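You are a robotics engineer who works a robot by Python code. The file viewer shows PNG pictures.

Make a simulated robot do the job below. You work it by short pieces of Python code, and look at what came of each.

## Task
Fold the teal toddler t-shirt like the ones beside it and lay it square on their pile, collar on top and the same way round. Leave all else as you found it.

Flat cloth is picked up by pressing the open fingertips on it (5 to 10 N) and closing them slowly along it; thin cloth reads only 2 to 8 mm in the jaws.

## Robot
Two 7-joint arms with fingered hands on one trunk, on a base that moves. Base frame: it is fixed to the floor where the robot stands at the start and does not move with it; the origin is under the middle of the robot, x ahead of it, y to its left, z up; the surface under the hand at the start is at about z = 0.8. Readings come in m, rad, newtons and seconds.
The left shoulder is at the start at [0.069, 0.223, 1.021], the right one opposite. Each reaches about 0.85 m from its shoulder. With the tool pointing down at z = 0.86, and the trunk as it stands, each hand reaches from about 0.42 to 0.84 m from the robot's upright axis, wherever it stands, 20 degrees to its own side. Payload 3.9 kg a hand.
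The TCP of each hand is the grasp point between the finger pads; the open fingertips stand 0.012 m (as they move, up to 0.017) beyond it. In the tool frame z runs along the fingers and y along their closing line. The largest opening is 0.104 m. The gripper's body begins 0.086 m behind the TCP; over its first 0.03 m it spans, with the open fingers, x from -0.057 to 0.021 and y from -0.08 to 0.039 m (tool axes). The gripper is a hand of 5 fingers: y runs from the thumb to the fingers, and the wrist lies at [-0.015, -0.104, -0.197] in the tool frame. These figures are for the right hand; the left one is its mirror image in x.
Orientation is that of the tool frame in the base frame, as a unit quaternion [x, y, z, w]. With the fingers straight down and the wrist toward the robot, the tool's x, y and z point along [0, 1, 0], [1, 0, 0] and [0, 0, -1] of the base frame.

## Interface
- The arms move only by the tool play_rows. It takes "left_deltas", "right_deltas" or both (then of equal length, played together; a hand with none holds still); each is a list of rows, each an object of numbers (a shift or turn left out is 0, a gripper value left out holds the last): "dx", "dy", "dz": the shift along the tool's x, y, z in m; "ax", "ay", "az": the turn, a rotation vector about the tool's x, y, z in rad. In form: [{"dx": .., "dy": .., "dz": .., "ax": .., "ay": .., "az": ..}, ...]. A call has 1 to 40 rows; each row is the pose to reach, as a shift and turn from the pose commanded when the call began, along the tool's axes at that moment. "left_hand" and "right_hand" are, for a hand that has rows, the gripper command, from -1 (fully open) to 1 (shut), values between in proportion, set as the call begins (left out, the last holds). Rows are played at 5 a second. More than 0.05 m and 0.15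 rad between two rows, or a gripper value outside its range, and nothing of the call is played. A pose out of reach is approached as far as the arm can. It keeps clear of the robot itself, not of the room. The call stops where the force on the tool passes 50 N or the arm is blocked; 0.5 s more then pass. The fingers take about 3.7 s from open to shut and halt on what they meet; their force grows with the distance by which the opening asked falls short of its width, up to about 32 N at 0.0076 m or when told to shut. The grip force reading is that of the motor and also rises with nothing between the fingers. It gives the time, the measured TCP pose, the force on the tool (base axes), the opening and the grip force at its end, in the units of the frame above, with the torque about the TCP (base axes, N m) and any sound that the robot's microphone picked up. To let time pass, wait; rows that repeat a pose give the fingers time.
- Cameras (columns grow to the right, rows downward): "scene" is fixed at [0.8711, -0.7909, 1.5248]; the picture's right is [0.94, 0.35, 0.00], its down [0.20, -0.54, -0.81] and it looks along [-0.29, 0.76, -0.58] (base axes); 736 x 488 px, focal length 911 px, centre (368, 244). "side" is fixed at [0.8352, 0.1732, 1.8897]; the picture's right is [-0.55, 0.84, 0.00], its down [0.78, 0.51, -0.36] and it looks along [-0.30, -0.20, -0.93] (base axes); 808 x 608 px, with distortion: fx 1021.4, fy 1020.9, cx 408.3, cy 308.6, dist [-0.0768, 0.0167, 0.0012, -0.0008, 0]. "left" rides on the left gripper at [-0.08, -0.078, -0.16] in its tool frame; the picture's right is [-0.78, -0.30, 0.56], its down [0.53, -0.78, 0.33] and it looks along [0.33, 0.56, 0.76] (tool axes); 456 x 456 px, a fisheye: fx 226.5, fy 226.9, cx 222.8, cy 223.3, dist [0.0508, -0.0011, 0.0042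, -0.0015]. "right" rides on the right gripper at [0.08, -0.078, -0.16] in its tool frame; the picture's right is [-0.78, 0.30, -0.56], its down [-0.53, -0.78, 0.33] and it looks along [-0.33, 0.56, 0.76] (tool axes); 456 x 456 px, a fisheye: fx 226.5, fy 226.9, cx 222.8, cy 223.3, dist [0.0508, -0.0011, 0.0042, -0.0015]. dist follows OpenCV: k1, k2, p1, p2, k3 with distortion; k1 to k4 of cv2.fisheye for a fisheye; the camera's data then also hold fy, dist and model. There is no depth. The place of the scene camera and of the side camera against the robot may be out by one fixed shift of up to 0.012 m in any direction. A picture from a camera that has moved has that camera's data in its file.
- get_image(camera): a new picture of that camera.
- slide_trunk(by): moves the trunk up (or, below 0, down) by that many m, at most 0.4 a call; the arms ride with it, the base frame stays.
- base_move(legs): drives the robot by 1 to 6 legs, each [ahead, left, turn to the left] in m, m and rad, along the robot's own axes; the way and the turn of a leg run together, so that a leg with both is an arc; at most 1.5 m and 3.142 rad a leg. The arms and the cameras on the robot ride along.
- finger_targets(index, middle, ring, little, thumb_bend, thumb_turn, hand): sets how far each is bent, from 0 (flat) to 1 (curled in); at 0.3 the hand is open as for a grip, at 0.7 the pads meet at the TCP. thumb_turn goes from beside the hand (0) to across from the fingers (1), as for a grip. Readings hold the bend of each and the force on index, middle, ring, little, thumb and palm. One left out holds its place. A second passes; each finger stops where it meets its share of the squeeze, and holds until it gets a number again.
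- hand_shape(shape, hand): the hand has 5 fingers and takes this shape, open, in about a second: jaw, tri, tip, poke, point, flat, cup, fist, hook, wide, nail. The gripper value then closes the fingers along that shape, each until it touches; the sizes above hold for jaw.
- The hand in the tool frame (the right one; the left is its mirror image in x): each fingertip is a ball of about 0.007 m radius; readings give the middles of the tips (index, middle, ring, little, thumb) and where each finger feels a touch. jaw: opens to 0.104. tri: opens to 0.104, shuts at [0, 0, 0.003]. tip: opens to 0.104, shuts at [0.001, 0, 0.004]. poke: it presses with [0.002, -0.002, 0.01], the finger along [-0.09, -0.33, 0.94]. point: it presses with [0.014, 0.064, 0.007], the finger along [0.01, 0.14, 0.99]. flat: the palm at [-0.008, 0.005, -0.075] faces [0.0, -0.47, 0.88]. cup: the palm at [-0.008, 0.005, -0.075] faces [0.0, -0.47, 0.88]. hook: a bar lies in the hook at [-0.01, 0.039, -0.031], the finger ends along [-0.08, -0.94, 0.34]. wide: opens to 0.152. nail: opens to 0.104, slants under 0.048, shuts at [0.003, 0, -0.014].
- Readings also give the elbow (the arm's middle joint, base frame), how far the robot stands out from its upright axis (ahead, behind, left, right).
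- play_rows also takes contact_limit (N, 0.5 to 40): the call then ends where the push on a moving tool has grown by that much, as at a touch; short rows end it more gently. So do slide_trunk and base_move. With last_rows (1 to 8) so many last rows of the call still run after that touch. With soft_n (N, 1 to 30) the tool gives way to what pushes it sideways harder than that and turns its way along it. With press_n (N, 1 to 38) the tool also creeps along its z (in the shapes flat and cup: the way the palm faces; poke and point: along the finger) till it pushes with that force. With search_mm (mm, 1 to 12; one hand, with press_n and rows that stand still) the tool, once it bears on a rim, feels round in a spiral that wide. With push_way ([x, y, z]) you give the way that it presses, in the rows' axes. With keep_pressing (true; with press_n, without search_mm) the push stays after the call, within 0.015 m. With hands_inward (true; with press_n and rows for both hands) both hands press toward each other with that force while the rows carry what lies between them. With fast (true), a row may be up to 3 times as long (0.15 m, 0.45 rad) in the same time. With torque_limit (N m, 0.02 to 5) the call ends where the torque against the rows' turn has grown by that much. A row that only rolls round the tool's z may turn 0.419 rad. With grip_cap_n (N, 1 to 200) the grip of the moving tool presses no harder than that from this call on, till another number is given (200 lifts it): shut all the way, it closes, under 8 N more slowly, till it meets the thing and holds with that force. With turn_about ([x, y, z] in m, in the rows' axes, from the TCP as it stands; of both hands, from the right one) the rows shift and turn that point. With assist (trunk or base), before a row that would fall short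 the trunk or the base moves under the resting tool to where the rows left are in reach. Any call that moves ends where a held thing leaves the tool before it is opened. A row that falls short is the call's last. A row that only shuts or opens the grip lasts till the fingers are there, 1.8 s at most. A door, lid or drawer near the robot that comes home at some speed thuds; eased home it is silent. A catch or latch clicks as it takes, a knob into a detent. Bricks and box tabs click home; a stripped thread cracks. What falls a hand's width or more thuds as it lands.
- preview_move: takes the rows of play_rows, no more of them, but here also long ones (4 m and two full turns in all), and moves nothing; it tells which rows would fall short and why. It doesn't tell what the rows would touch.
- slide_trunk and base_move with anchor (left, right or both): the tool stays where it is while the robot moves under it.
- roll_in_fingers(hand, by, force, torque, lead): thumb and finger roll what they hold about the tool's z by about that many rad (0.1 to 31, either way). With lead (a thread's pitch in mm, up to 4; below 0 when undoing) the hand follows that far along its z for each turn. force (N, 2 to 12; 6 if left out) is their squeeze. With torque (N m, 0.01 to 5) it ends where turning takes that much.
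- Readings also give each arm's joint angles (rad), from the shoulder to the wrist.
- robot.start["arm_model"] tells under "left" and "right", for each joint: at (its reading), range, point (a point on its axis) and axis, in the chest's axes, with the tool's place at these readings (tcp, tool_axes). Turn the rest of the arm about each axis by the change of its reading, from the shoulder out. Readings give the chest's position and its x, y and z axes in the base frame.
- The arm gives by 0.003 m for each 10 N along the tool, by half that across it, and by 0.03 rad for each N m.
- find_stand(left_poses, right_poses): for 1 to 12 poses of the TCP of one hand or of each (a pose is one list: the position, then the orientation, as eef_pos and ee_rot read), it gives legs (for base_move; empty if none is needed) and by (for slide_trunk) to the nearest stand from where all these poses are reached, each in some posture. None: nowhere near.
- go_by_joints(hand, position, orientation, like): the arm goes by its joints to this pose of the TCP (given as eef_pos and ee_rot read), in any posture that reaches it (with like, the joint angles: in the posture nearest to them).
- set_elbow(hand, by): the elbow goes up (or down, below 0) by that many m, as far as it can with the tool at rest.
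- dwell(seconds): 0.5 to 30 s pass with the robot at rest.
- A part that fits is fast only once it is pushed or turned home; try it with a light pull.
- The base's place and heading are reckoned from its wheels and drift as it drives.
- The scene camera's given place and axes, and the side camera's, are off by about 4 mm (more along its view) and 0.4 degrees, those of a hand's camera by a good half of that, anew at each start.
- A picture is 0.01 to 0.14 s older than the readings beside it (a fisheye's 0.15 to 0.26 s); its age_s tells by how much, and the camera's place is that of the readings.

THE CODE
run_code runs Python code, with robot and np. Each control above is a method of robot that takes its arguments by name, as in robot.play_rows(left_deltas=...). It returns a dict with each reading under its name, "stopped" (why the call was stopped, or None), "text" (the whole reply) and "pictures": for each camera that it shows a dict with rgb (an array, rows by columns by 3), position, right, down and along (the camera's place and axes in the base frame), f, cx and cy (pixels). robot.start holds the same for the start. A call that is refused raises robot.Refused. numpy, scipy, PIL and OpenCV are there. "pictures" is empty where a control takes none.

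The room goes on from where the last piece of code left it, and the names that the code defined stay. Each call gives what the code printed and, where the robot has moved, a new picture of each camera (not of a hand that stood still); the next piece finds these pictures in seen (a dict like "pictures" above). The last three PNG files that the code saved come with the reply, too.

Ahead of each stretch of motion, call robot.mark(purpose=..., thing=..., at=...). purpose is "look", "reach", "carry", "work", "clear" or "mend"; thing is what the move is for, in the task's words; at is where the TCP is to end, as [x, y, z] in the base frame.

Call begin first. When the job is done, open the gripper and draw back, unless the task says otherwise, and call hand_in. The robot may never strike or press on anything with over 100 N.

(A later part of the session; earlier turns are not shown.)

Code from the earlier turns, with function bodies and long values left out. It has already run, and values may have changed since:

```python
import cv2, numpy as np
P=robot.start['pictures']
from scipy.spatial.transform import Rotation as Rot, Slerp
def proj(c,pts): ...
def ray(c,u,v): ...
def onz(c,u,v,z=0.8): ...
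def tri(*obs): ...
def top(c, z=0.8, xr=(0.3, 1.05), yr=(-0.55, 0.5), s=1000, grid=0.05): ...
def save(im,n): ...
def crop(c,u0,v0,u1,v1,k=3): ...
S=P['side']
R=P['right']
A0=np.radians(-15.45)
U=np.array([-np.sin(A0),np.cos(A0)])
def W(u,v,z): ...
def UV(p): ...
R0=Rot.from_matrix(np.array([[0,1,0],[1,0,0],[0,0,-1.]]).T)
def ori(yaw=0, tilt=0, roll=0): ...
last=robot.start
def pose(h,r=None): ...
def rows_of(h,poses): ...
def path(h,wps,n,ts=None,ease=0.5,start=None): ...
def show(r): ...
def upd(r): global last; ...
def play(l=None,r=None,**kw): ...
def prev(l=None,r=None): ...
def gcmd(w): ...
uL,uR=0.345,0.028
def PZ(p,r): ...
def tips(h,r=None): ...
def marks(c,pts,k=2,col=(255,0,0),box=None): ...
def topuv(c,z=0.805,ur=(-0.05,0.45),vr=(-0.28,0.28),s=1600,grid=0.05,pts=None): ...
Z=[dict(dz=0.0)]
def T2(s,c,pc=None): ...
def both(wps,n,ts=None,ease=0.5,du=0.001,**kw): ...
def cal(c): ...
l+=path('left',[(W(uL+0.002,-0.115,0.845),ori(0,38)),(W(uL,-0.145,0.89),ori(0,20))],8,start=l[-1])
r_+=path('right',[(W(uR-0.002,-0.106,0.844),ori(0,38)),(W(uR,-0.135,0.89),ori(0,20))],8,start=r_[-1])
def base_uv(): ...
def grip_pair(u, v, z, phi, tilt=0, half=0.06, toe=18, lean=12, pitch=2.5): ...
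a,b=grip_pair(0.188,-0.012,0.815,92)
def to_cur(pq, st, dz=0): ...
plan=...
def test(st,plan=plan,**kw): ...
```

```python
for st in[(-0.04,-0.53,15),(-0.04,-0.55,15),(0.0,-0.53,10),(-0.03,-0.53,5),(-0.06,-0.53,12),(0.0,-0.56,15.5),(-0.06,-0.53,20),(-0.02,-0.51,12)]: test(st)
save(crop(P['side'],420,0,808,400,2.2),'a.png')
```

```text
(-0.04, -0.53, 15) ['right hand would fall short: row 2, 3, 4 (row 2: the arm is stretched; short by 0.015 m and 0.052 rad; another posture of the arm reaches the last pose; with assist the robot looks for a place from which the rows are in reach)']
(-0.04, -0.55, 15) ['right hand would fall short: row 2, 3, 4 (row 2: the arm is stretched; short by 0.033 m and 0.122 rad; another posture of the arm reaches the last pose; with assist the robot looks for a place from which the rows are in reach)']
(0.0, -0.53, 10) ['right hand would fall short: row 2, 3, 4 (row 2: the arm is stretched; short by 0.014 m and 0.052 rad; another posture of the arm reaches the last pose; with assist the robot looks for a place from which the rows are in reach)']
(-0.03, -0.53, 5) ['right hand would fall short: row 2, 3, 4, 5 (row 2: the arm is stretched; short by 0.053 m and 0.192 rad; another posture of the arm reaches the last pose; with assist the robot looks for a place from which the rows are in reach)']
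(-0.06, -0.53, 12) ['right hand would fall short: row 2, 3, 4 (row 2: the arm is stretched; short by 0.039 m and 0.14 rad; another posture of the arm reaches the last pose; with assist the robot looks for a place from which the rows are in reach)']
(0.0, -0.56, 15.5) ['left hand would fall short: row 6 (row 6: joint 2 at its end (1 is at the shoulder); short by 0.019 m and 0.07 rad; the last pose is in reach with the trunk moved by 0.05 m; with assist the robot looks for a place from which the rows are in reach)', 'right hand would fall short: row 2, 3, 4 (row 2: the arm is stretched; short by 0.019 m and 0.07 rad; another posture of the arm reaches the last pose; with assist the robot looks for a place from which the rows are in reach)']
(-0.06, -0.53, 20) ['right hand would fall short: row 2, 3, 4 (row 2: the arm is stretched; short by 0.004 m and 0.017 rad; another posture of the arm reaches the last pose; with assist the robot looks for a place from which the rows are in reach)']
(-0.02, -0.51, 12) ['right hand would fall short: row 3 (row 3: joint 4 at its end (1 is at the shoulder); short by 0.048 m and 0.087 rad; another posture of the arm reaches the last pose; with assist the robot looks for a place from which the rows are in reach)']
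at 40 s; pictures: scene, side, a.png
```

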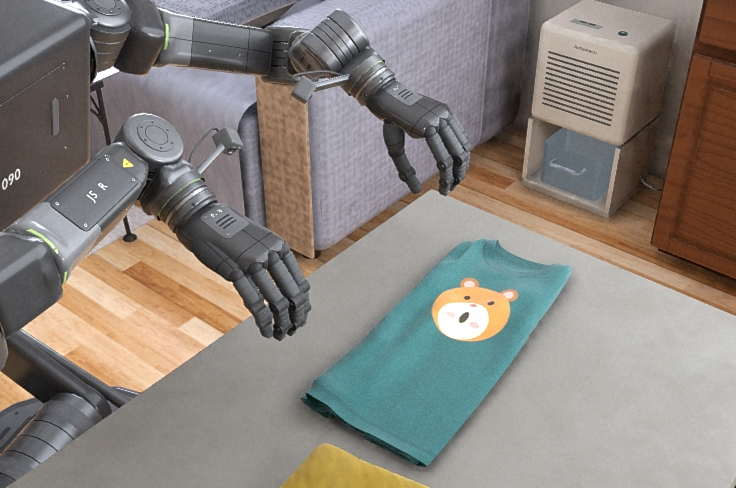

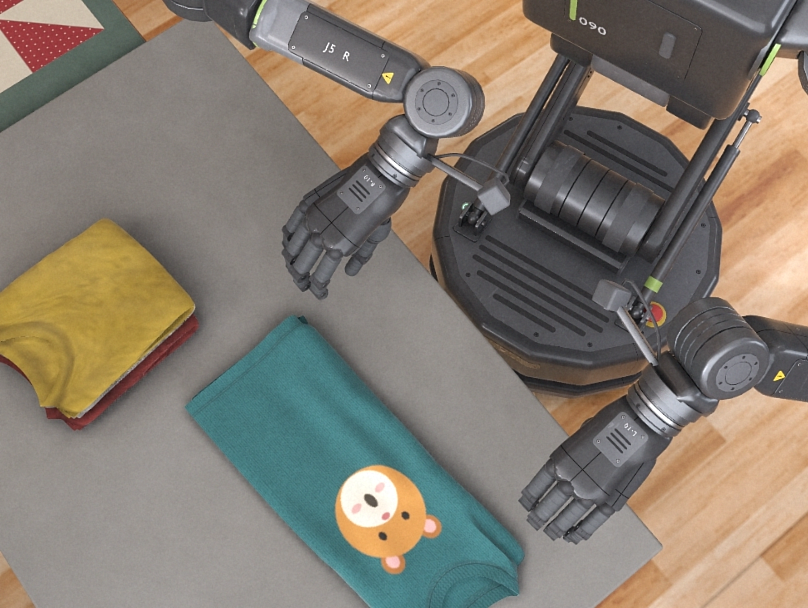

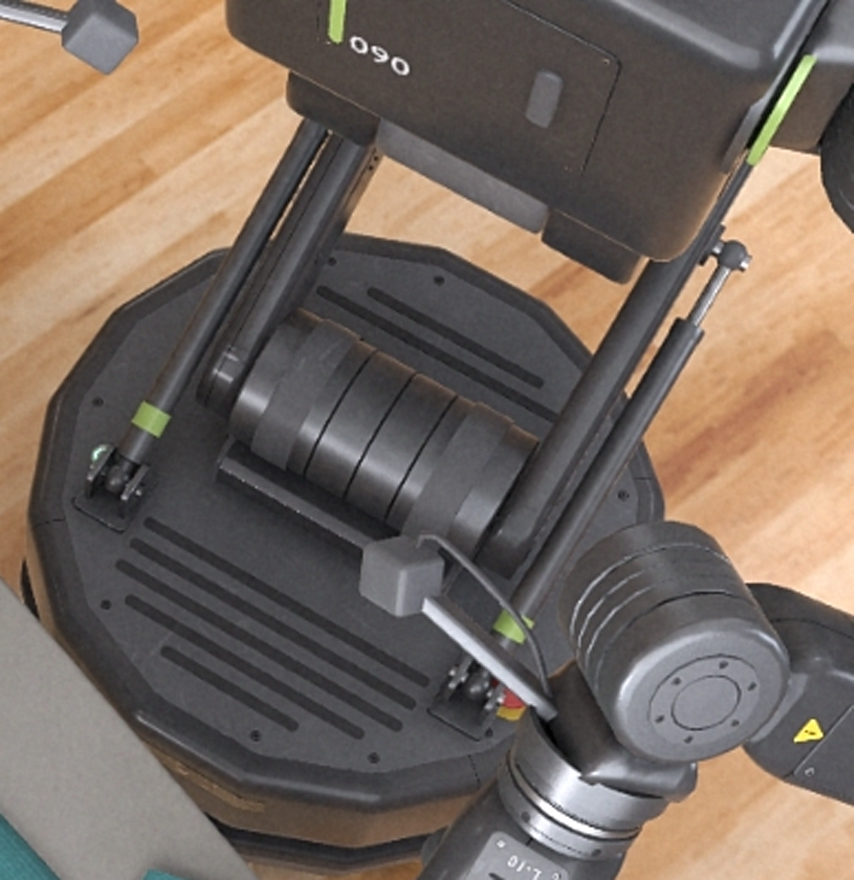

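```python
AM=robot.start['arm_model']
def fk(h,q):
    m=AM[h];Rm=np.eye(3);t=np.zeros(3);pts=[];axs=[]
    for i in range(7):
        p=np.array(m['point'][i]);a=np.array(m['axis'][i]);a=a/np.linalg.norm(a)
        pts.append(Rm@p+t);axs.append(Rm@a)
        Ri=Rot.from_rotvec(a*(q[i]-m['at'][i])).as_matrix()
        t=Rm@(p-Ri@p)+t;Rm=Rm@Ri
    return Rm@np.array(m['tcp'])+t,Rm@np.array(m['tool_axes']).T,np.array(pts),np.array(axs)
def chest_at(st,dz=0):
    Rz=Rot.from_euler('z',A0+np.radians(st[2]));return W(st[0],st[1],0)+Rz.apply([0.029,0,1.029+dz]),(Rz*Rot.from_euler('y',0.21)).as_matrix()
def ik(h,pq,q0,ch,it=200):
    cp,cR=ch;pt=cR.T@(pq[0]-cp);Rt=cR.T@pq[1].as_matrix();q=np.array(q0,float);rg=np.array(AM[h]['range'])
    for k in range(it):
        p,Rm,pts,axs=fk(h,q);e=np.r_[pt-p,0.3*Rot.from_matrix(Rt@Rm.T).as_rotvec()]
        if np.linalg.norm(e)<2e-4: break
        J=np.vstack([np.cross(axs,p-pts).T,0.3*axs.T]);dq=J.T@np.linalg.solve(J@J.T+4e-4*np.eye(6),e)
        q=np.clip(q+dq*min(1,0.15/np.abs(dq).max()),rg[:,0],rg[:,1])
    return q,np.linalg.norm(e),(cR@pts.T).T+cp
def segd(a,b,c,d):
    s=np.linspace(0,1,15)[:,None];A=a+(b-a)*s;B=c+(d-c)*s
    return np.linalg.norm(A[:,None]-B[None],axis=2).min()
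def caps(h,pq,pts):
    sg=1 if h=='right' else -1;T=lambda x,y,z:pq[0]+pq[1].apply([sg*x,y,z])
    return dict(upper=(pts[1],pts[3],0.055),fore=(pts[3],pts[5],0.045),wrist=(pts[5],pts[6],0.042),hand=(pts[6],T(-0.017,0.015,-0.085),0.04),cam=(T(0.085,-0.086,-0.171),T(0.085,-0.086,-0.171),0.022),fing=(T(-0.012,0.045,-0.07),T(-0.012,0.025,-0.01),0.028))
def sim(seq,qs=None,verbose=True):
    qs=qs or {h:last[h+'_joint angles'] for h in('left','right')}
    for st,pr in seq:
        ch=chest_at(st);cs={};s=''
        for h,pq in zip(('left','right'),pr):
            q,e,pts=ik(h,pq,qs[h],ch);qs[h]=q;cs[h]=caps(h,pq,pts)
            s+=f"{h[0]} e{e:.3f} q{np.round(q,1)} el{UV(pts[3]).round(2)} "
        d=min((segd(a[0],a[1],b[0],b[1])-a[2]-b[2],n,m) for n,a in cs['left'].items() for m,b in cs['right'].items())
        if verbose: print(s,'gap %.3f %s-%s'%d)
    return qs
for s1,s2 in[((-0.06,-0.53,38),(-0.10,-0.58,3)),((-0.02,-0.52,30),(-0.07,-0.56,5))]:
    print(s1,s2)
    sim([(s1,grip_pair(*p)) for p in plan[:4]]+[(s2,grip_pair(*p)) for p in plan[5:]])
    test(s1,plan[:4]);test(s2,plan[5:])
```

```text
(-0.06, -0.53, 38) (-0.1, -0.58, 3)
l e0.000 q[ 1.5 -0.  -1.1  1.8  0.6 -2.   1.7] el[ 0.34 -0.35  0.95] r e0.000 q[ 1.8  0.9 -1.5  1.6  2.  -1.1 -0.2] el[-0.27 -0.02  1.04]  gap 0.042 cam-cam
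l e0.000 q[ 1.5 -0.1 -1.4  1.6  0.6 -2.   2.1] el[ 0.32 -0.34  0.94] r e0.000 q[ 1.7  0.6 -1.4  1.1  2.1 -1.3 -0.8] el[-0.16 -0.02  0.99]  gap 0.042 cam-cam
l e0.000 q[ 1.9 -0.  -1.5  1.6  0.9 -2.   2.1] el[ 0.34 -0.34  1.06] r e0.000 q[ 1.8  0.6 -1.3  1.   2.2 -1.3 -0.8] el[-0.14 -0.02  1.03]  gap 0.042 cam-cam
l e0.000 q[ 2.2 -0.1 -1.4  1.4  0.9 -2.   1.8] el[ 0.3  -0.35  1.16] r e0.000 q[ 2.   0.7 -1.2  1.1  2.2 -1.3 -0.7] el[-0.19 -0.02  1.07]  gap 0.042 cam-cam
l e0.000 q[ 2.   0.2 -1.4  1.   1.1 -0.8  0.6] el[ 0.19 -0.21  1.09] r e0.000 q[ 2.1  0.5 -1.7  1.1  1.5 -0.7  0.3] el[-0.44 -0.21  1.11]  gap 0.042 cam-cam
l e0.000 q[ 1.8  0.5 -1.5  1.7  0.4 -0.9  1.2] el[ 0.27 -0.23  1.02] r e0.000 q[ 1.9  0.8 -1.7  1.8  0.6 -0.6  1.2] el[-0.53 -0.25  1.05]  gap 0.042 cam-cam
l e0.000 q[ 1.6  0.5 -1.6  2.  -0.1 -1.1  1.4] el[ 0.29 -0.25  0.96] r e0.000 q[ 1.6  1.  -1.5  2.1 -0.1 -0.8  1.5] el[-0.57 -0.3   0.98]  gap 0.042 cam-cam
(-0.06, -0.53, 38) ['every row is in reach']
(-0.1, -0.58, 3) ['every row is in reach']
(-0.02, -0.52, 30) (-0.07, -0.56, 5)
l e0.000 q[ 1.7  0.1 -1.3  1.9  0.9 -2.   2. ] el[ 0.39 -0.3   1.01] r e0.000 q[ 1.8  0.8 -1.4  1.6  2.  -1.1 -0.3] el[-0.26 -0.03  1.04]  gap 0.042 cam-cam
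l e0.000 q[ 1.7  0.  -1.6  1.8  0.9 -2.   2.4] el[ 0.36 -0.29  0.99] r e0.000 q[ 1.7  0.5 -1.4  1.1  2.1 -1.3 -0.9] el[-0.15 -0.03  0.99]  gap 0.042 cam-cam
l e0.000 q[ 2.1  0.1 -1.6  1.7  1.1 -2.   2.3] el[ 0.37 -0.3   1.11] r e0.000 q[ 1.8  0.4 -1.3  1.   2.2 -1.3 -0.9] el[-0.13 -0.03  1.03]  gap 0.042 cam-cam
l e0.000 q[ 2.4 -0.  -1.6  1.6  1.2 -2.   2. ] el[ 0.32 -0.32  1.2 ] r e0.000 q[ 1.9  0.6 -1.2  1.1  2.2 -1.3 -0.7] el[-0.18 -0.03  1.07]  gap 0.042 cam-cam
l e0.000 q[ 2.1  0.1 -1.6  1.   1.2 -0.8  0.7] el[ 0.21 -0.2   1.12] r e0.000 q[ 2.1  0.7 -1.6  1.3  1.5 -0.7  0.4] el[-0.45 -0.2   1.1 ]  gap 0.042 cam-cam
l e0.000 q[ 1.9  0.3 -1.7  1.7  0.4 -0.9  1.4] el[ 0.28 -0.21  1.06] r e0.000 q[ 1.9  1.  -1.6  1.9  0.6 -0.6  1.1] el[-0.53 -0.26  1.04]  gap 0.042 cam-cam
l e0.000 q[ 1.7  0.4 -1.8  2.  -0.  -1.2  1.6] el[ 0.29 -0.21  1.01] r e0.000 q[ 1.5  1.2 -1.5  2.2 -0.1 -0.7  1.5] el[-0.56 -0.3   0.98]  gap 0.042 cam-cam
(-0.02, -0.52, 30) ['every row is in reach']
(-0.07, -0.56, 5) ['every row is in reach']
at 40 s; pictures: scene, side
```

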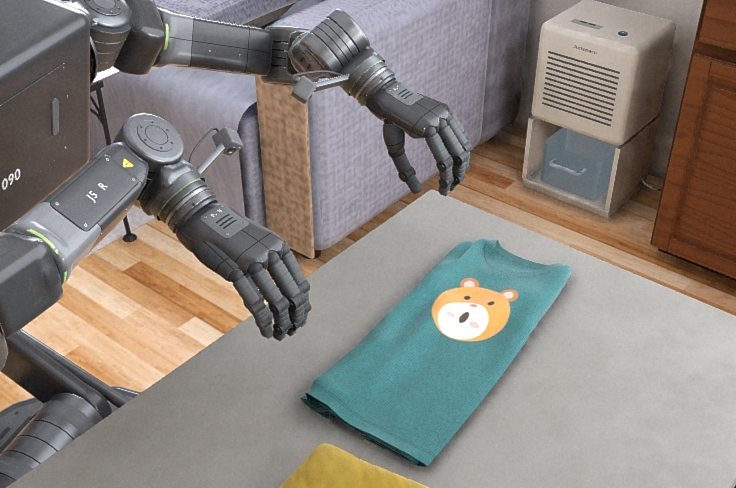

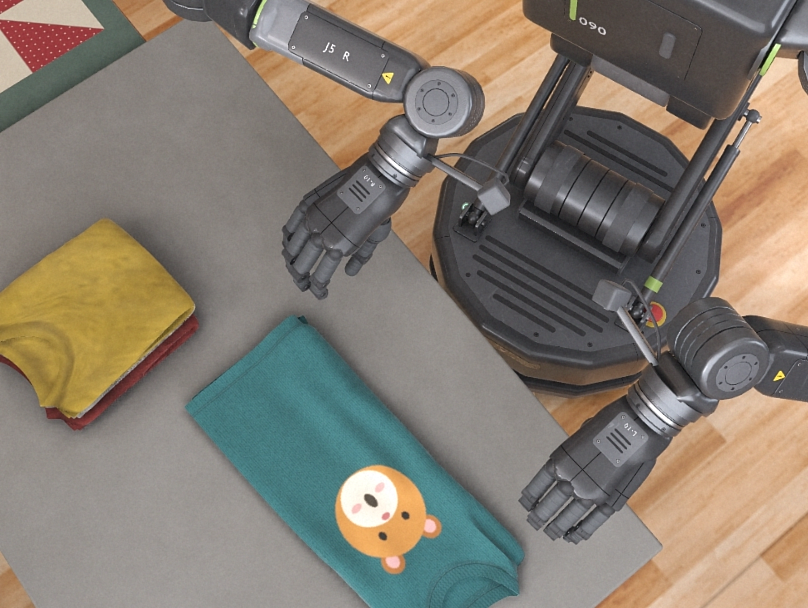

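```python
print('leg foot right cam',UV(onz(R,153,343,0)),UV(onz(R,243,397,0)), 'now',UV(onz(seen['right'],162,423,0)))
for uv in[(210,0),(400,0),(520,0)]: print(UV(onz(S,*uv,0)))
def best(h,pq,st):
    ch=chest_at(st);out=[];rg=np.array(AM[h]['range'])
    for q1 in(0.8,1.2,1.6,2.0,2.4):
        q0=list(last[h+'_joint angles']);q0[0]=q1;q0[2]=-0.4-(q1-0.8)*0.9
        q,e,pts=ik(h,pq,q0,ch,80)
        if e<1e-3: out.append((round(float(np.minimum(q-rg[:,0],rg[:,1]-q).min()),2),round(pts[3][2],2),q.round(1).tolist()))
    return max(out) if out else None
pk=grip_pair(*plan[1])
for st in[(-0.06,-0.53,38),(-0.13,-0.53,38),(-0.13,-0.53,46),(-0.10,-0.53,30),(-0.15,-0.52,42),(-0.08,-0.55,45),(-0.12,-0.55,52)]:
    print(st,best('left',pk[0],st),best('right',pk[1],st))
```

```text
leg foot right cam [-0.3667 -0.2403  0.    ] [-1.0137 -0.2069  0.    ] now [-0.3673 -0.2446  0.    ]
[-1.0186 -0.5577  0.    ]
[-0.7303 -0.8802  0.    ]
[-0.5503 -1.0853  0.    ]
(-0.06, -0.53, 38) (0.17, np.float64(1.01), [1.8, -0.0, -1.6, 1.6, 0.9, -1.8, 2.3]) (0.73, np.float64(1.0), [1.7, 0.6, -1.5, 1.1, 2.1, -1.2, -0.8])
(-0.13, -0.53, 38) (0.27, np.float64(1.02), [1.8, 0.1, -1.6, 1.6, 0.9, -1.7, 2.2]) (0.69, np.float64(1.0), [1.7, 0.4, -1.4, 0.7, 2.1, -1.3, -0.9])
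(-0.13, -0.53, 46) (0.34, np.float64(1.02), [1.8, -0.1, -1.6, 1.5, 0.9, -1.7, 2.1]) (0.74, np.float64(1.0), [1.7, 0.6, -1.5, 1.0, 2.1, -1.2, -0.8])
(-0.1, -0.53, 30) (0.16, np.float64(1.01), [1.8, 0.2, -1.6, 1.8, 0.9, -1.8, 2.3]) (0.52, np.float64(1.02), [1.8, 0.2, -1.7, 0.6, 2.3, -1.3, -1.0])
(-0.15, -0.52, 42) (0.32, np.float64(1.02), [1.8, 0.1, -1.6, 1.6, 0.9, -1.7, 2.1]) (0.76, np.float64(1.0), [1.7, 0.4, -1.4, 0.8, 2.1, -1.3, -0.8])
(-0.08, -0.55, 45) (0.22, np.float64(1.02), [1.8, -0.2, -1.6, 1.4, 0.9, -1.7, 2.1]) (0.71, np.float64(1.0), [1.7, 0.7, -1.5, 1.0, 2.2, -1.3, -0.9])
(-0.12, -0.55, 52) (0.15, np.float64(1.02), [1.8, -0.3, -1.6, 1.3, 0.9, -1.6, 2.0]) (0.71, np.float64(1.0), [1.7, 0.8, -1.5, 1.1, 2.2, -1.2, -0.8])
at 40 s; pictures: none, as the robot has not moved
```

```python
def leg_to(st):
    x,y,h=last['robot x, y, heading'];o=W(st[0],st[1],0);th=A0+np.radians(st[2])-h
    d=Rot.from_euler('z',-h-th/2).apply([o[0]-x,o[1]-y,0])*((th/2)/np.sin(th/2) if abs(th)>1e-4 else 1)
    return [float(d[0]),float(d[1]),float(th)]
lg=leg_to((-0.13,-0.53,44));print(lg)
robot.mark(purpose="reach",thing="teal t-shirt: middle of the folded strip",at=W(0.188,-0.012,0.82).tolist())
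r=upd(robot.base_move(legs=[lg]));show(r);print(base_uv(),r['left_elbow'],r['right_elbow']);print(r['text'][:200])
```

```text
[0.04703625123877829, -0.19061968405687787, 0.49729150144438106]
t 41.8 stopped None
left uvz [ 0.4147 -0.2363  0.8904] F [0.0, -0.1, -0.2] open 0.033 grip 0.0 ff [0.1, 0.0, 0.0, 0.1, 0.0, 0.0] q [1.203, 0.841, -0.759, 2.028, 0.747, -1.25, 0.665]
right uvz [ 0.1404 -0.0757  0.8895] F [-0.5, 0.0, 0.1] open 0.0331 grip 0.0 ff [0.1, 0.1, 0.1, 0.1, 0.1, 0.0] q [1.874, 0.62, -1.597, 2.243, 0.681, -1.822, 1.782]
(np.float64(-0.1318), np.float64(-0.534), np.float64(44.26977709508041)) [0.107, 0.36, 0.908] [0.587, -0.353, 1.046]
time_s: 41.8
left_eef_pos: [0.5232, 0.2772, 0.8904]
left_ee_rot: [0.61, 0.773, 0.135, 0.108]
left_wrist_force: [0.0, -0.1, -0.2]
left_wrist_torque: [0.01, -0.03, 0.01]
left_opening: 0.033
left_grip_fo
at 42 s; pictures: scene, right, left, side
```

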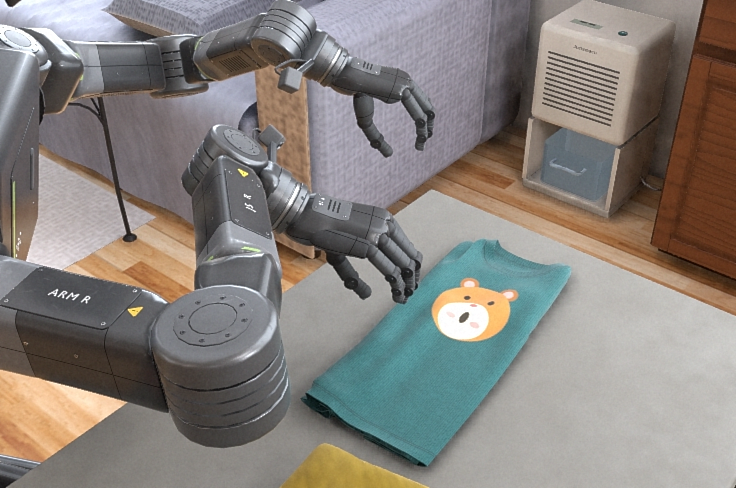

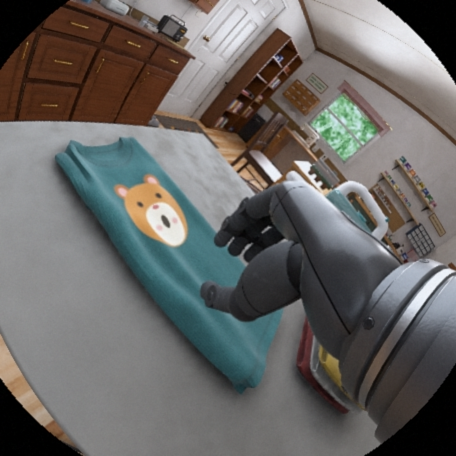

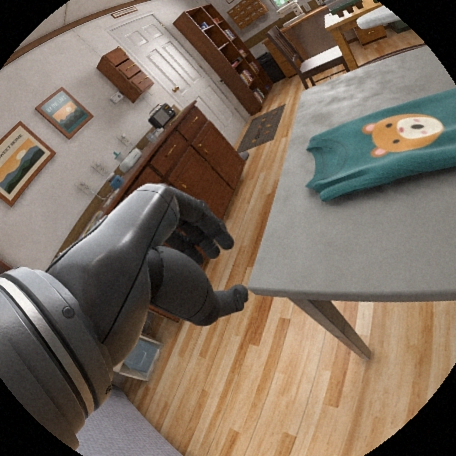

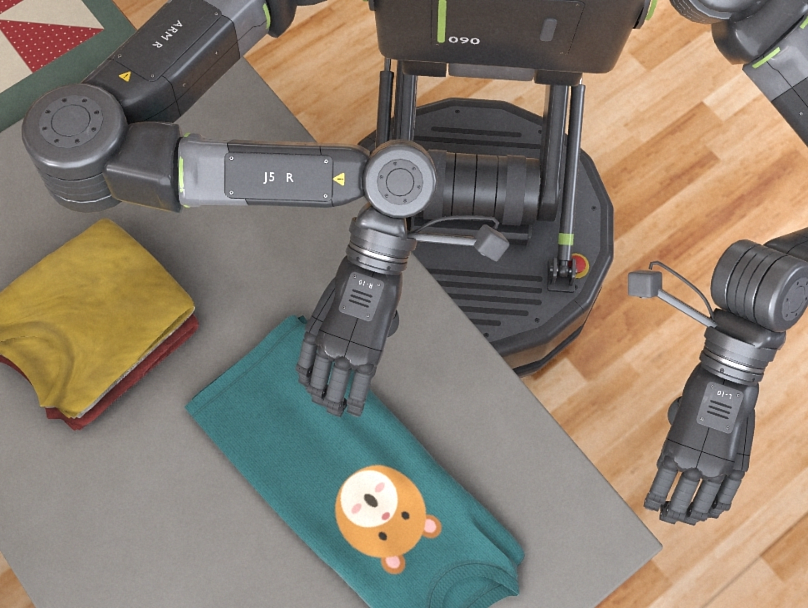

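```python
print('nose fixed',T2((370,499),(464,317)))
zn=0.817
print('nose L',UV(onz(seen['left'],416,129,zn)),'nose R',UV(onz(seen['right'],165,221,zn)),tri((seen['left'],416,129),(seen['right'],165,221)))
T=np.vstack([tips('left'),tips('right')])
save(marks(cal(seen['side']),T,2,box=(250,200,808,560)),'a.png');save(marks(cal(seen['scene']),T,3,box=(290,60,480,330)),'b.png')
save(np.vstack([topuv(seen['left'],z=0.815,vr=(-0.13,0.12),s=2200,grid=0.02),topuv(seen['right'],z=0.815,vr=(-0.13,0.12),s=2200,grid=0.02)]),'c.png')
GK=dict(half=0.06,toe=15,lean=12,pitch=2.5)
gl,gr=grip_pair(0.186,-0.0125,0.845,92,**GK)
ml,mr=grip_pair(0.186,-0.0125,0.875,88,**{**GK,'half':0.075})
lp=path('left',[(ml[0]+np.r_[0.01*U,0],ml[1]),gl],18,ts=[0,0.75,1]);rp=path('right',[(mr[0],mr[1]),gr],18,ts=[0,0.65,1])
st=base_uv();sim([(st,(a,b)) for a,b in list(zip(lp,rp))[1::2]]);prev(lp,rp)
```

```text
nose fixed (array([ 0.2193, -0.0143,  0.8187]), [0.0012, 0.0012])
nose L [ 0.2267 -0.0296  0.817 ] nose R [ 0.2241 -0.0163  0.817 ] (array([0.6878, 0.0347, 0.8094]), [0.0035, 0.0035])
l e0.000 q[ 1.2  0.7 -0.8  2.   0.6 -1.4  0.8] el[ 0.38 -0.62  0.9 ] r e0.000 q[ 1.9  0.7 -1.6  2.2  0.7 -1.6  1.6] el[-0.22 -0.    1.04]  gap 0.089 cam-cam
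l e0.000 q[ 1.3  0.6 -0.9  2.   0.5 -1.6  1. ] el[ 0.37 -0.57  0.9 ] r e0.000 q[ 1.9  0.9 -1.6  2.1  0.8 -1.2  1.3] el[-0.25 -0.    1.04]  gap 0.073 cam-cam
l e0.000 q[ 1.3  0.4 -0.9  2.   0.4 -1.7  1.1] el[ 0.35 -0.51  0.9 ] r e0.000 q[ 1.9  0.9 -1.6  1.8  1.1 -1.   0.8] el[-0.27 -0.    1.04]  gap 0.066 cam-cam
l e0.000 q[ 1.4  0.2 -1.   1.9  0.4 -1.9  1.3] el[ 0.32 -0.46  0.9 ] r e0.000 q[ 1.8  0.9 -1.5  1.5  1.6 -0.9  0.1] el[-0.25 -0.    1.04]  gap 0.069 cam-cam
l e0.000 q[ 1.4  0.  -1.   1.7  0.3 -2.   1.4] el[ 0.28 -0.42  0.9 ] r e0.000 q[ 1.8  0.7 -1.4  1.2  2.  -1.1 -0.4] el[-0.21 -0.    1.02]  gap 0.078 cam-cam
l e0.000 q[ 1.5 -0.  -1.1  1.6  0.4 -2.   1.6] el[ 0.27 -0.4   0.93] r e0.000 q[ 1.8  0.6 -1.4  0.9  2.1 -1.3 -0.7] el[-0.17 -0.01  1.02]  gap 0.071 cam-cam
l e0.000 q[ 1.5 -0.1 -1.1  1.5  0.4 -2.   1.7] el[ 0.26 -0.39  0.93] r e0.000 q[ 1.7  0.6 -1.4  0.9  2.1 -1.3 -0.7] el[-0.17 -0.01  1.02]  gap 0.053 cam-cam
l e0.000 q[ 1.5 -0.1 -1.2  1.5  0.4 -2.   1.8] el[ 0.25 -0.38  0.93] r e0.000 q[ 1.7  0.6 -1.4  0.9  2.1 -1.3 -0.7] el[-0.17 -0.01  1.01]  gap 0.041 cam-cam
l e0.000 q[ 1.4 -0.1 -1.2  1.5  0.4 -2.   1.8] el[ 0.25 -0.38  0.92] r e0.000 q[ 1.7  0.6 -1.4  1.   2.1 -1.3 -0.7] el[-0.17 -0.01  1.01]  gap 0.031 cam-cam
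every row is in reach
left fingertips at the last pose, as now bent (base frame): [[0.637, 0.029, 0.843], [0.622, 0.036, 0.839], [0.606, 0.045, 0.84], [0.593, 0.054, 0.849], [0.609, -0.01, 0.84]]
right fingertips at the last pose, as now bent (base frame): [[0.729, 0.007, 0.843], [0.746, 0.007, 0.84], [0.762, 0.008, 0.841], [0.781, 0.01, 0.849], [0.736, -0.04, 0.841]]
at 42 s; pictures: scene, side, a.png, b.png, c.png
```

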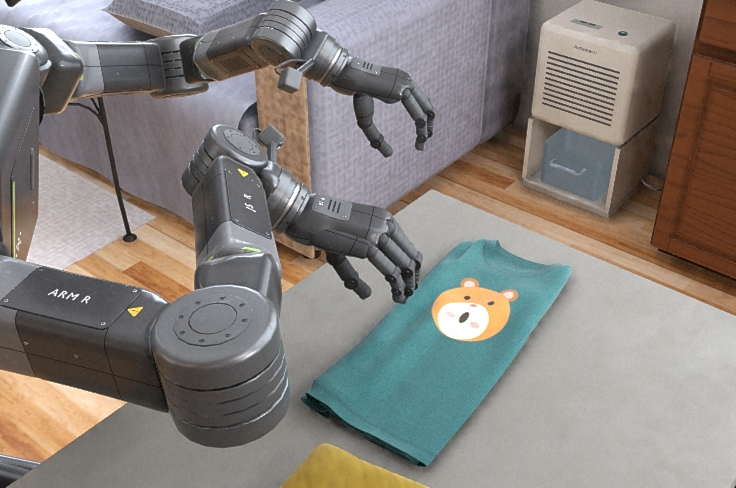

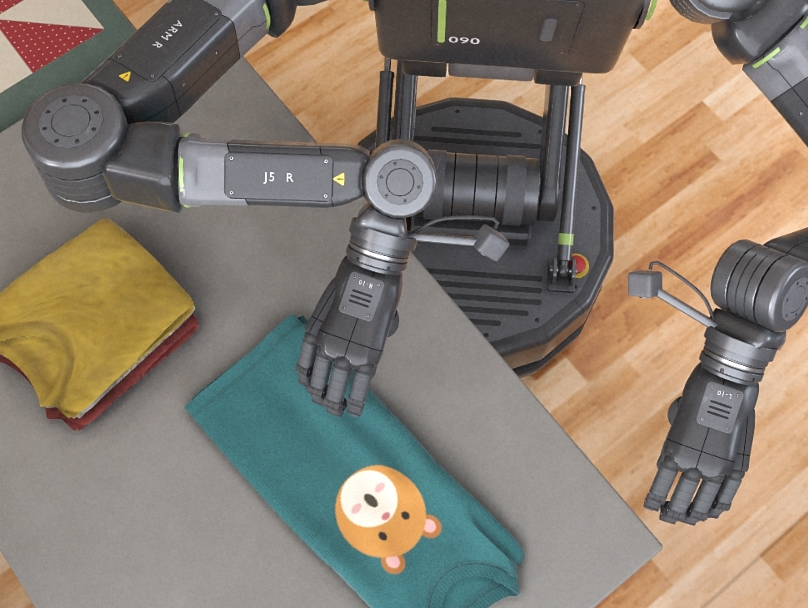

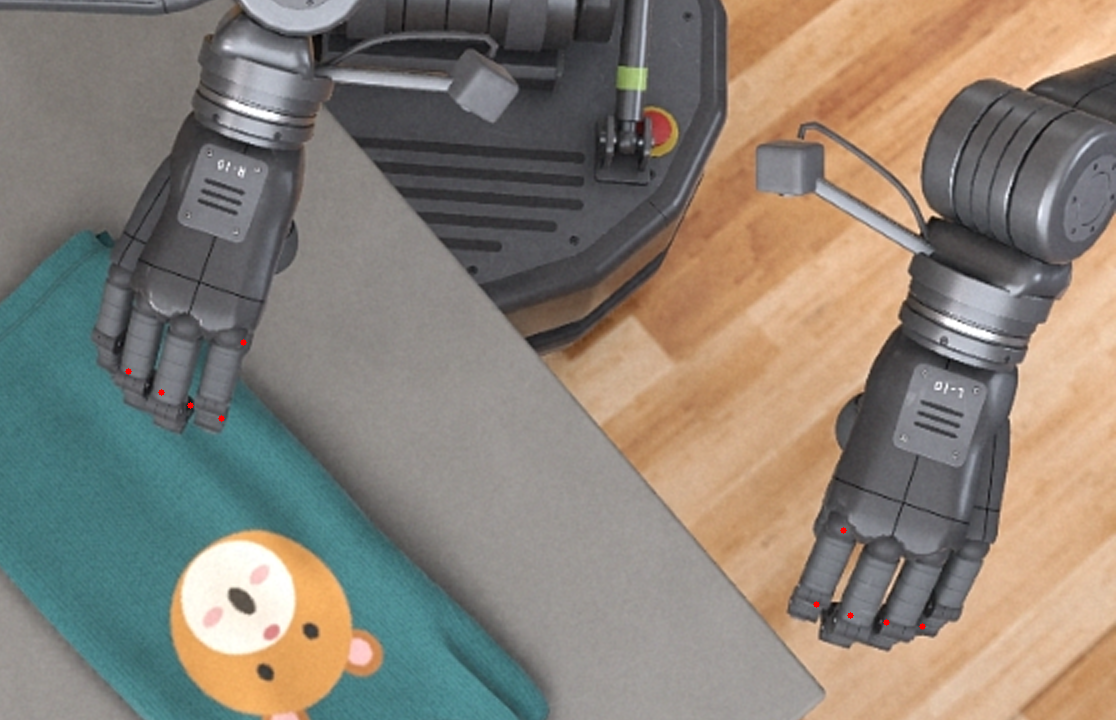

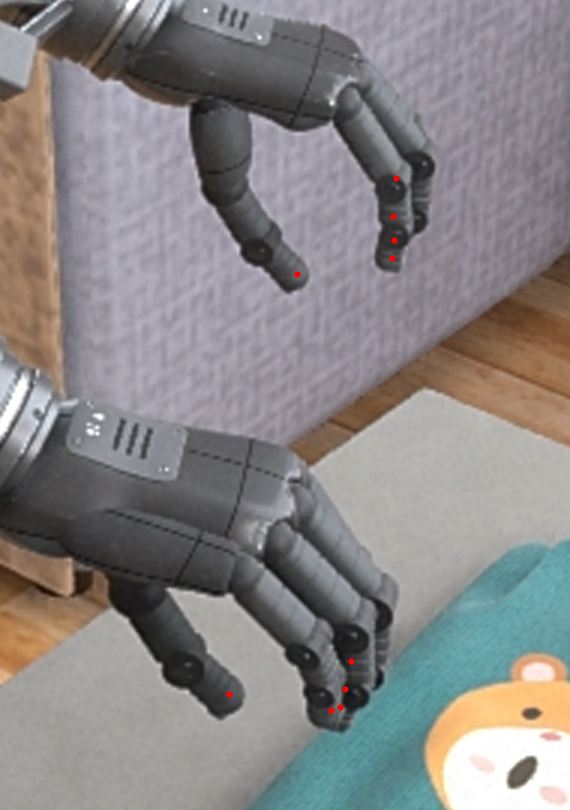

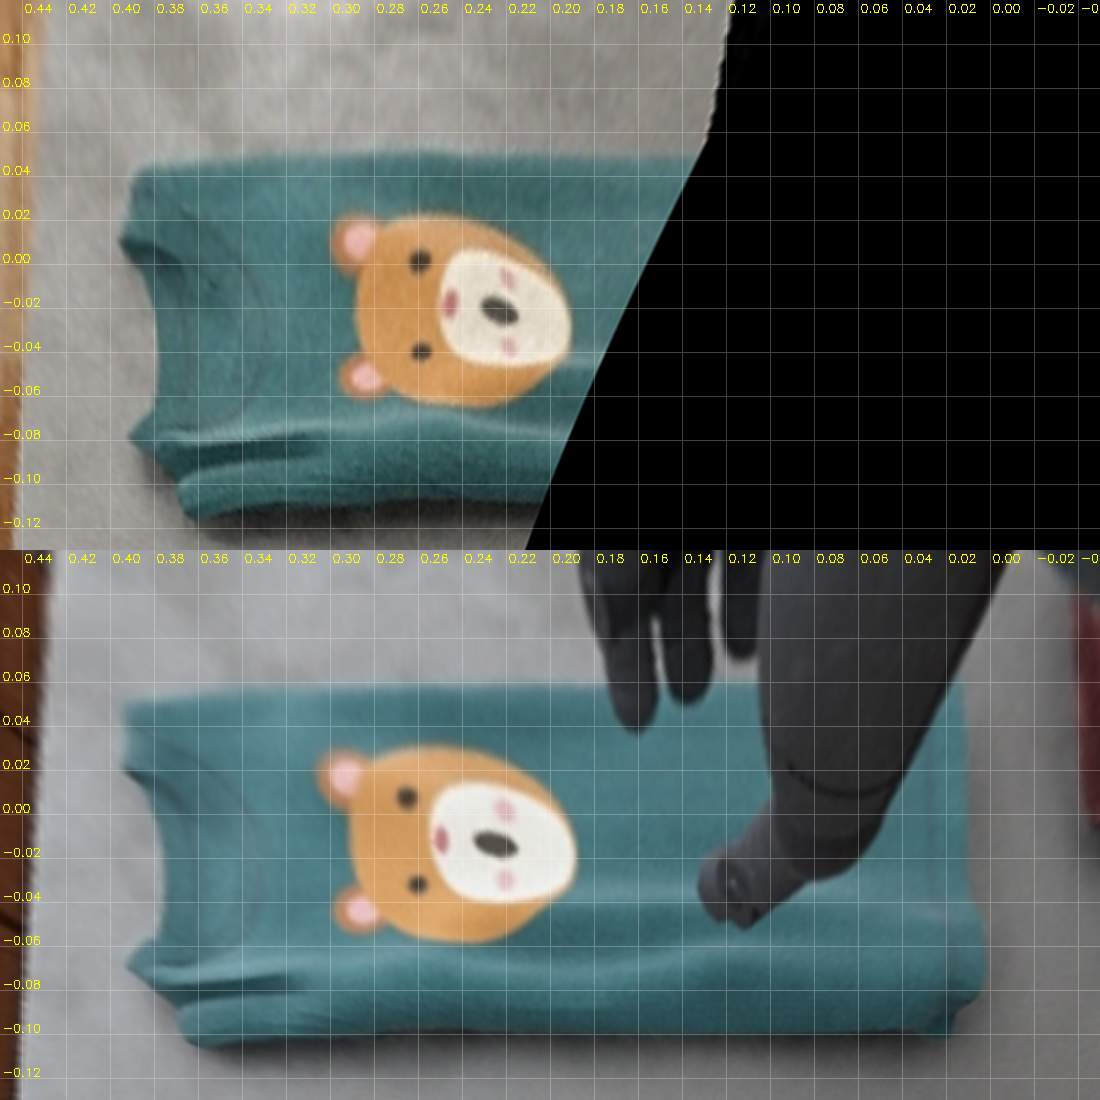

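```python
gl,gr=grip_pair(0.188,-0.0155,0.848,92,**GK)
ml,mr=grip_pair(0.188,-0.0155,0.878,88,**{**GK,'half':0.075})
lp=path('left',[(ml[0]+np.r_[0.01*U,0],ml[1]),gl],20,ts=[0,0.75,1]);rp=path('right',[mr,gr],20,ts=[0,0.65,1])
r=play(lp,rp,left_hand=gcmd(0.046),right_hand=gcmd(0.046));print(r['left_elbow'],r['right_elbow'])
```

```text
t 47.1 stopped None
left uvz [ 0.1864 -0.0753  0.8472] F [0.1, -0.2, -0.1] open 0.0456 grip 0.1 ff [0.0, 0.0, 0.0, 0.0, 0.1, 0.0] q [1.639, -0.037, -1.367, 1.534, 0.686, -1.916, 1.977]
right uvz [0.1916 0.0439 0.8476] F [0.1, -0.1, -0.1] open 0.0455 grip 0.2 ff [0.0, 0.0, 0.0, 0.0, 0.0, 0.0] q [1.719, 0.611, -1.382, 1.03, 2.037, -1.258, -0.679]
[0.345, 0.186, 0.977] [0.588, -0.35, 1.006]
at 47 s; pictures: scene, right, left, side
```

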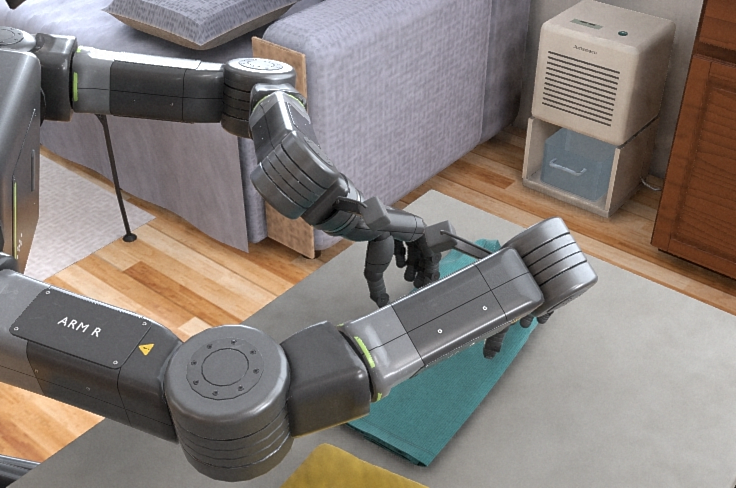

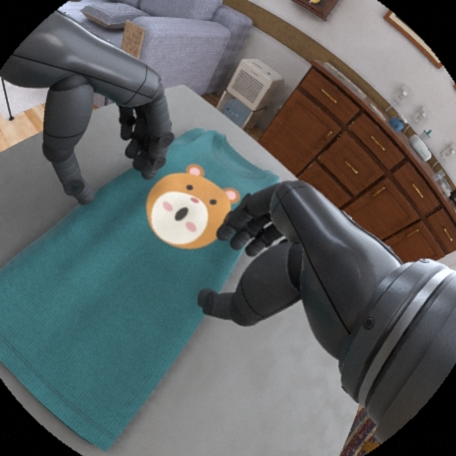

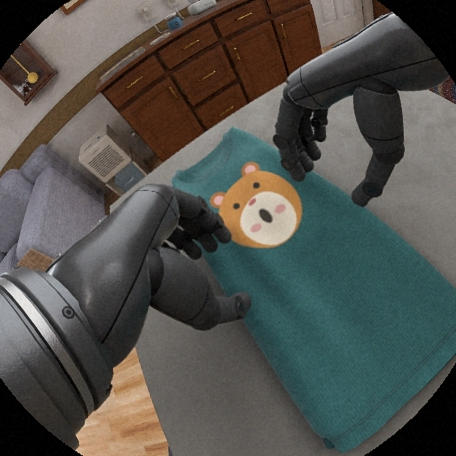

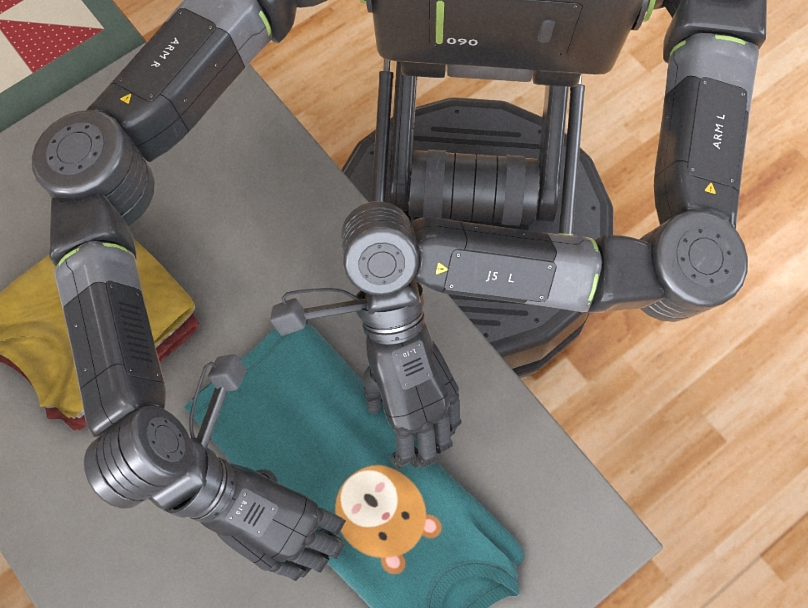

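```python
T=np.vstack([tips('left'),tips('right')]);print(np.array([UV(t) for t in T]))
for h,g in(('left',gl),('right',gr)): print(h,np.round(pose(h)[0]-g[0],4),np.degrees((pose(h)[1]*g[1].inv()).as_rotvec()).round(1))
save(np.vstack([topuv(seen['left'],z=0.813,vr=(-0.13,0.12),s=2200,grid=0.02,pts=T),topuv(seen['right'],z=0.813,vr=(-0.13,0.12),s=2200,grid=0.02,pts=T)]),'a.png')
save(marks(cal(seen['side']),T,3,box=(150,280,530,608)),'b.png')
```

```text
[[ 0.2143 -0.0617  0.846 ]
 [ 0.2178 -0.0782  0.8427]
 [ 0.2224 -0.0956  0.8432]
 [ 0.2265 -0.1113  0.8515]
 [ 0.1558 -0.0817  0.8434]
 [ 0.2188  0.0292  0.8465]
 [ 0.2235  0.0443  0.8425]
 [ 0.2292  0.0601  0.8429]
 [ 0.2355  0.0769  0.8515]
 [ 0.162   0.0521  0.8435]]
left [ 0.0003  0.0004 -0.0008] [ 0.2  0.3 -0.2]
right [-0.0001  0.0016 -0.0004] [0.1 0.1 0.1]
at 47 s; pictures: a.png, b.png
```

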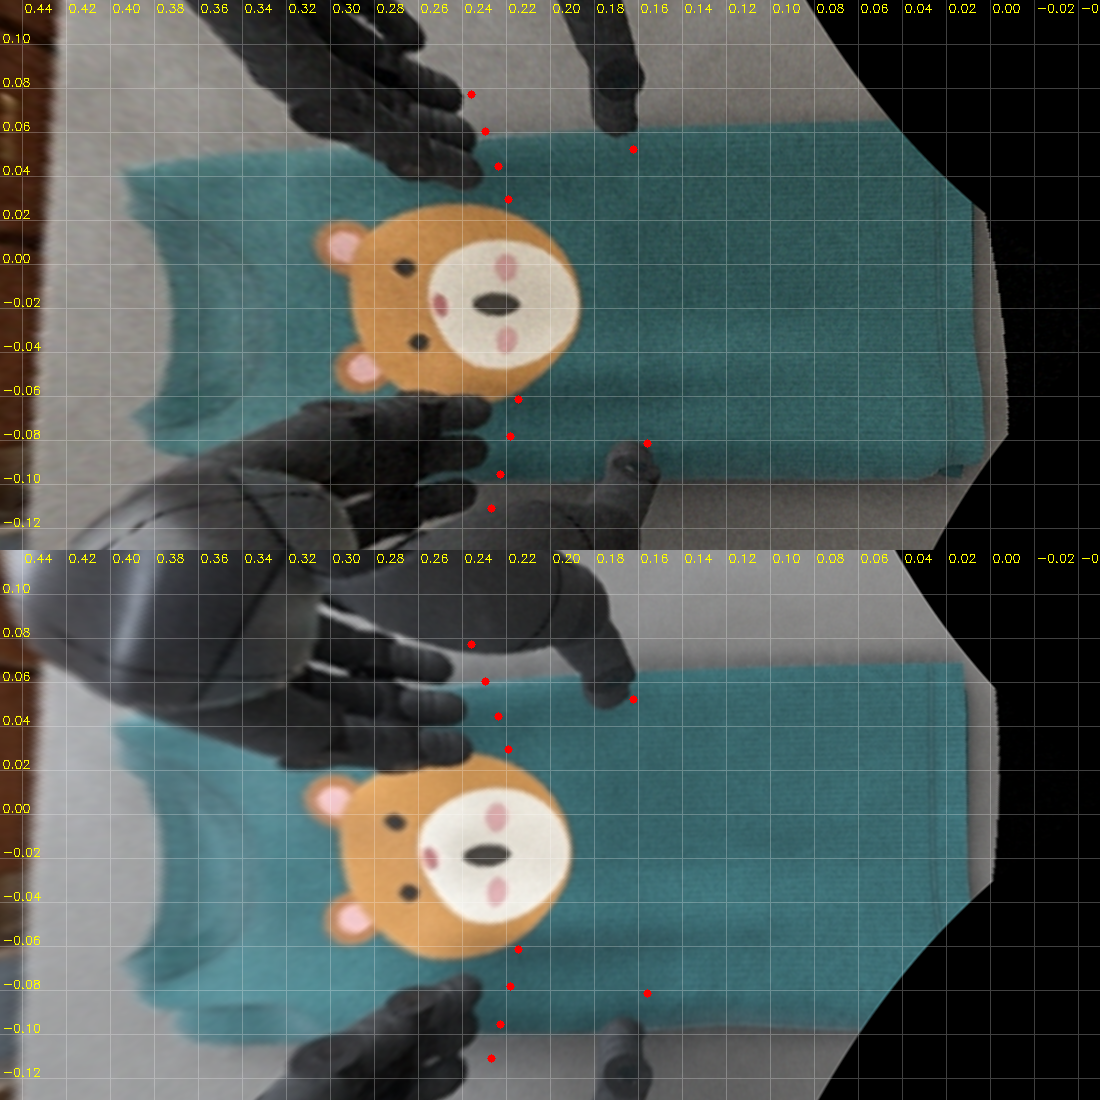

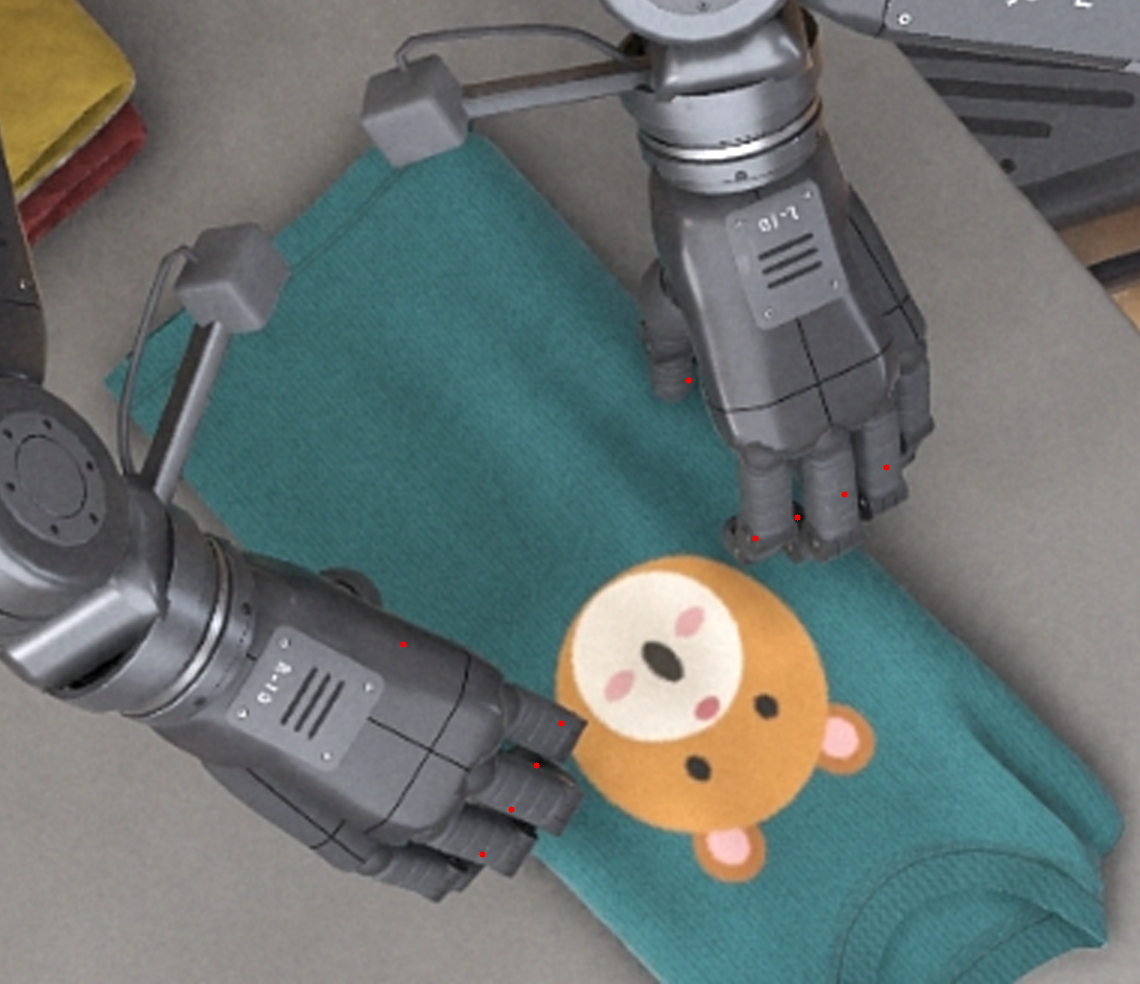

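```python
gl,gr=grip_pair(0.188,-0.018,0.823,92,**GK)
r=play(path('left',[gl],4),path('right',[gr],4))
r=robot.play_rows(left_deltas=Z*7,right_deltas=Z*7,press_n=7);upd(r);show(r)
```

```text
t 48.3 stopped None
left uvz [ 0.1853 -0.0777  0.8231] F [0.1, -0.1, -0.1] open 0.0456 grip 0.0 ff [0.1, 0.0, 0.1, 0.0, 0.0, 0.1] q [1.684, -0.016, -1.497, 1.55, 0.764, -1.829, 2.093]
right uvz [0.1896 0.0428 0.8234] F [-0.2, -0.1, 0.1] open 0.0455 grip 0.2 ff [0.0, 0.0, 0.0, 0.0, 0.1, 0.0] q [1.676, 0.62, -1.386, 1.045, 2.03, -1.22, -0.7]
t 50.0 stopped None
left uvz [ 0.1857 -0.0759  0.8163] F [-0.5, 0.7, 7.8] open 0.0465 grip 0.1 ff [0.1, 0.0, 0.1, 0.0, 0.0, 0.0] q [1.669, -0.019, -1.506, 1.534, 0.749, -1.815, 2.091]
right uvz [0.1898 0.0408 0.8171] F [0.8, -0.7, 8.1] open 0.0458 grip 0.1 ff [0.0, 0.1, 0.0, 0.1, 0.1, 0.0] q [1.662, 0.62, -1.384, 1.051, 2.019, -1.204, -0.703]
at 50 s; pictures: scene, right, left, side
```

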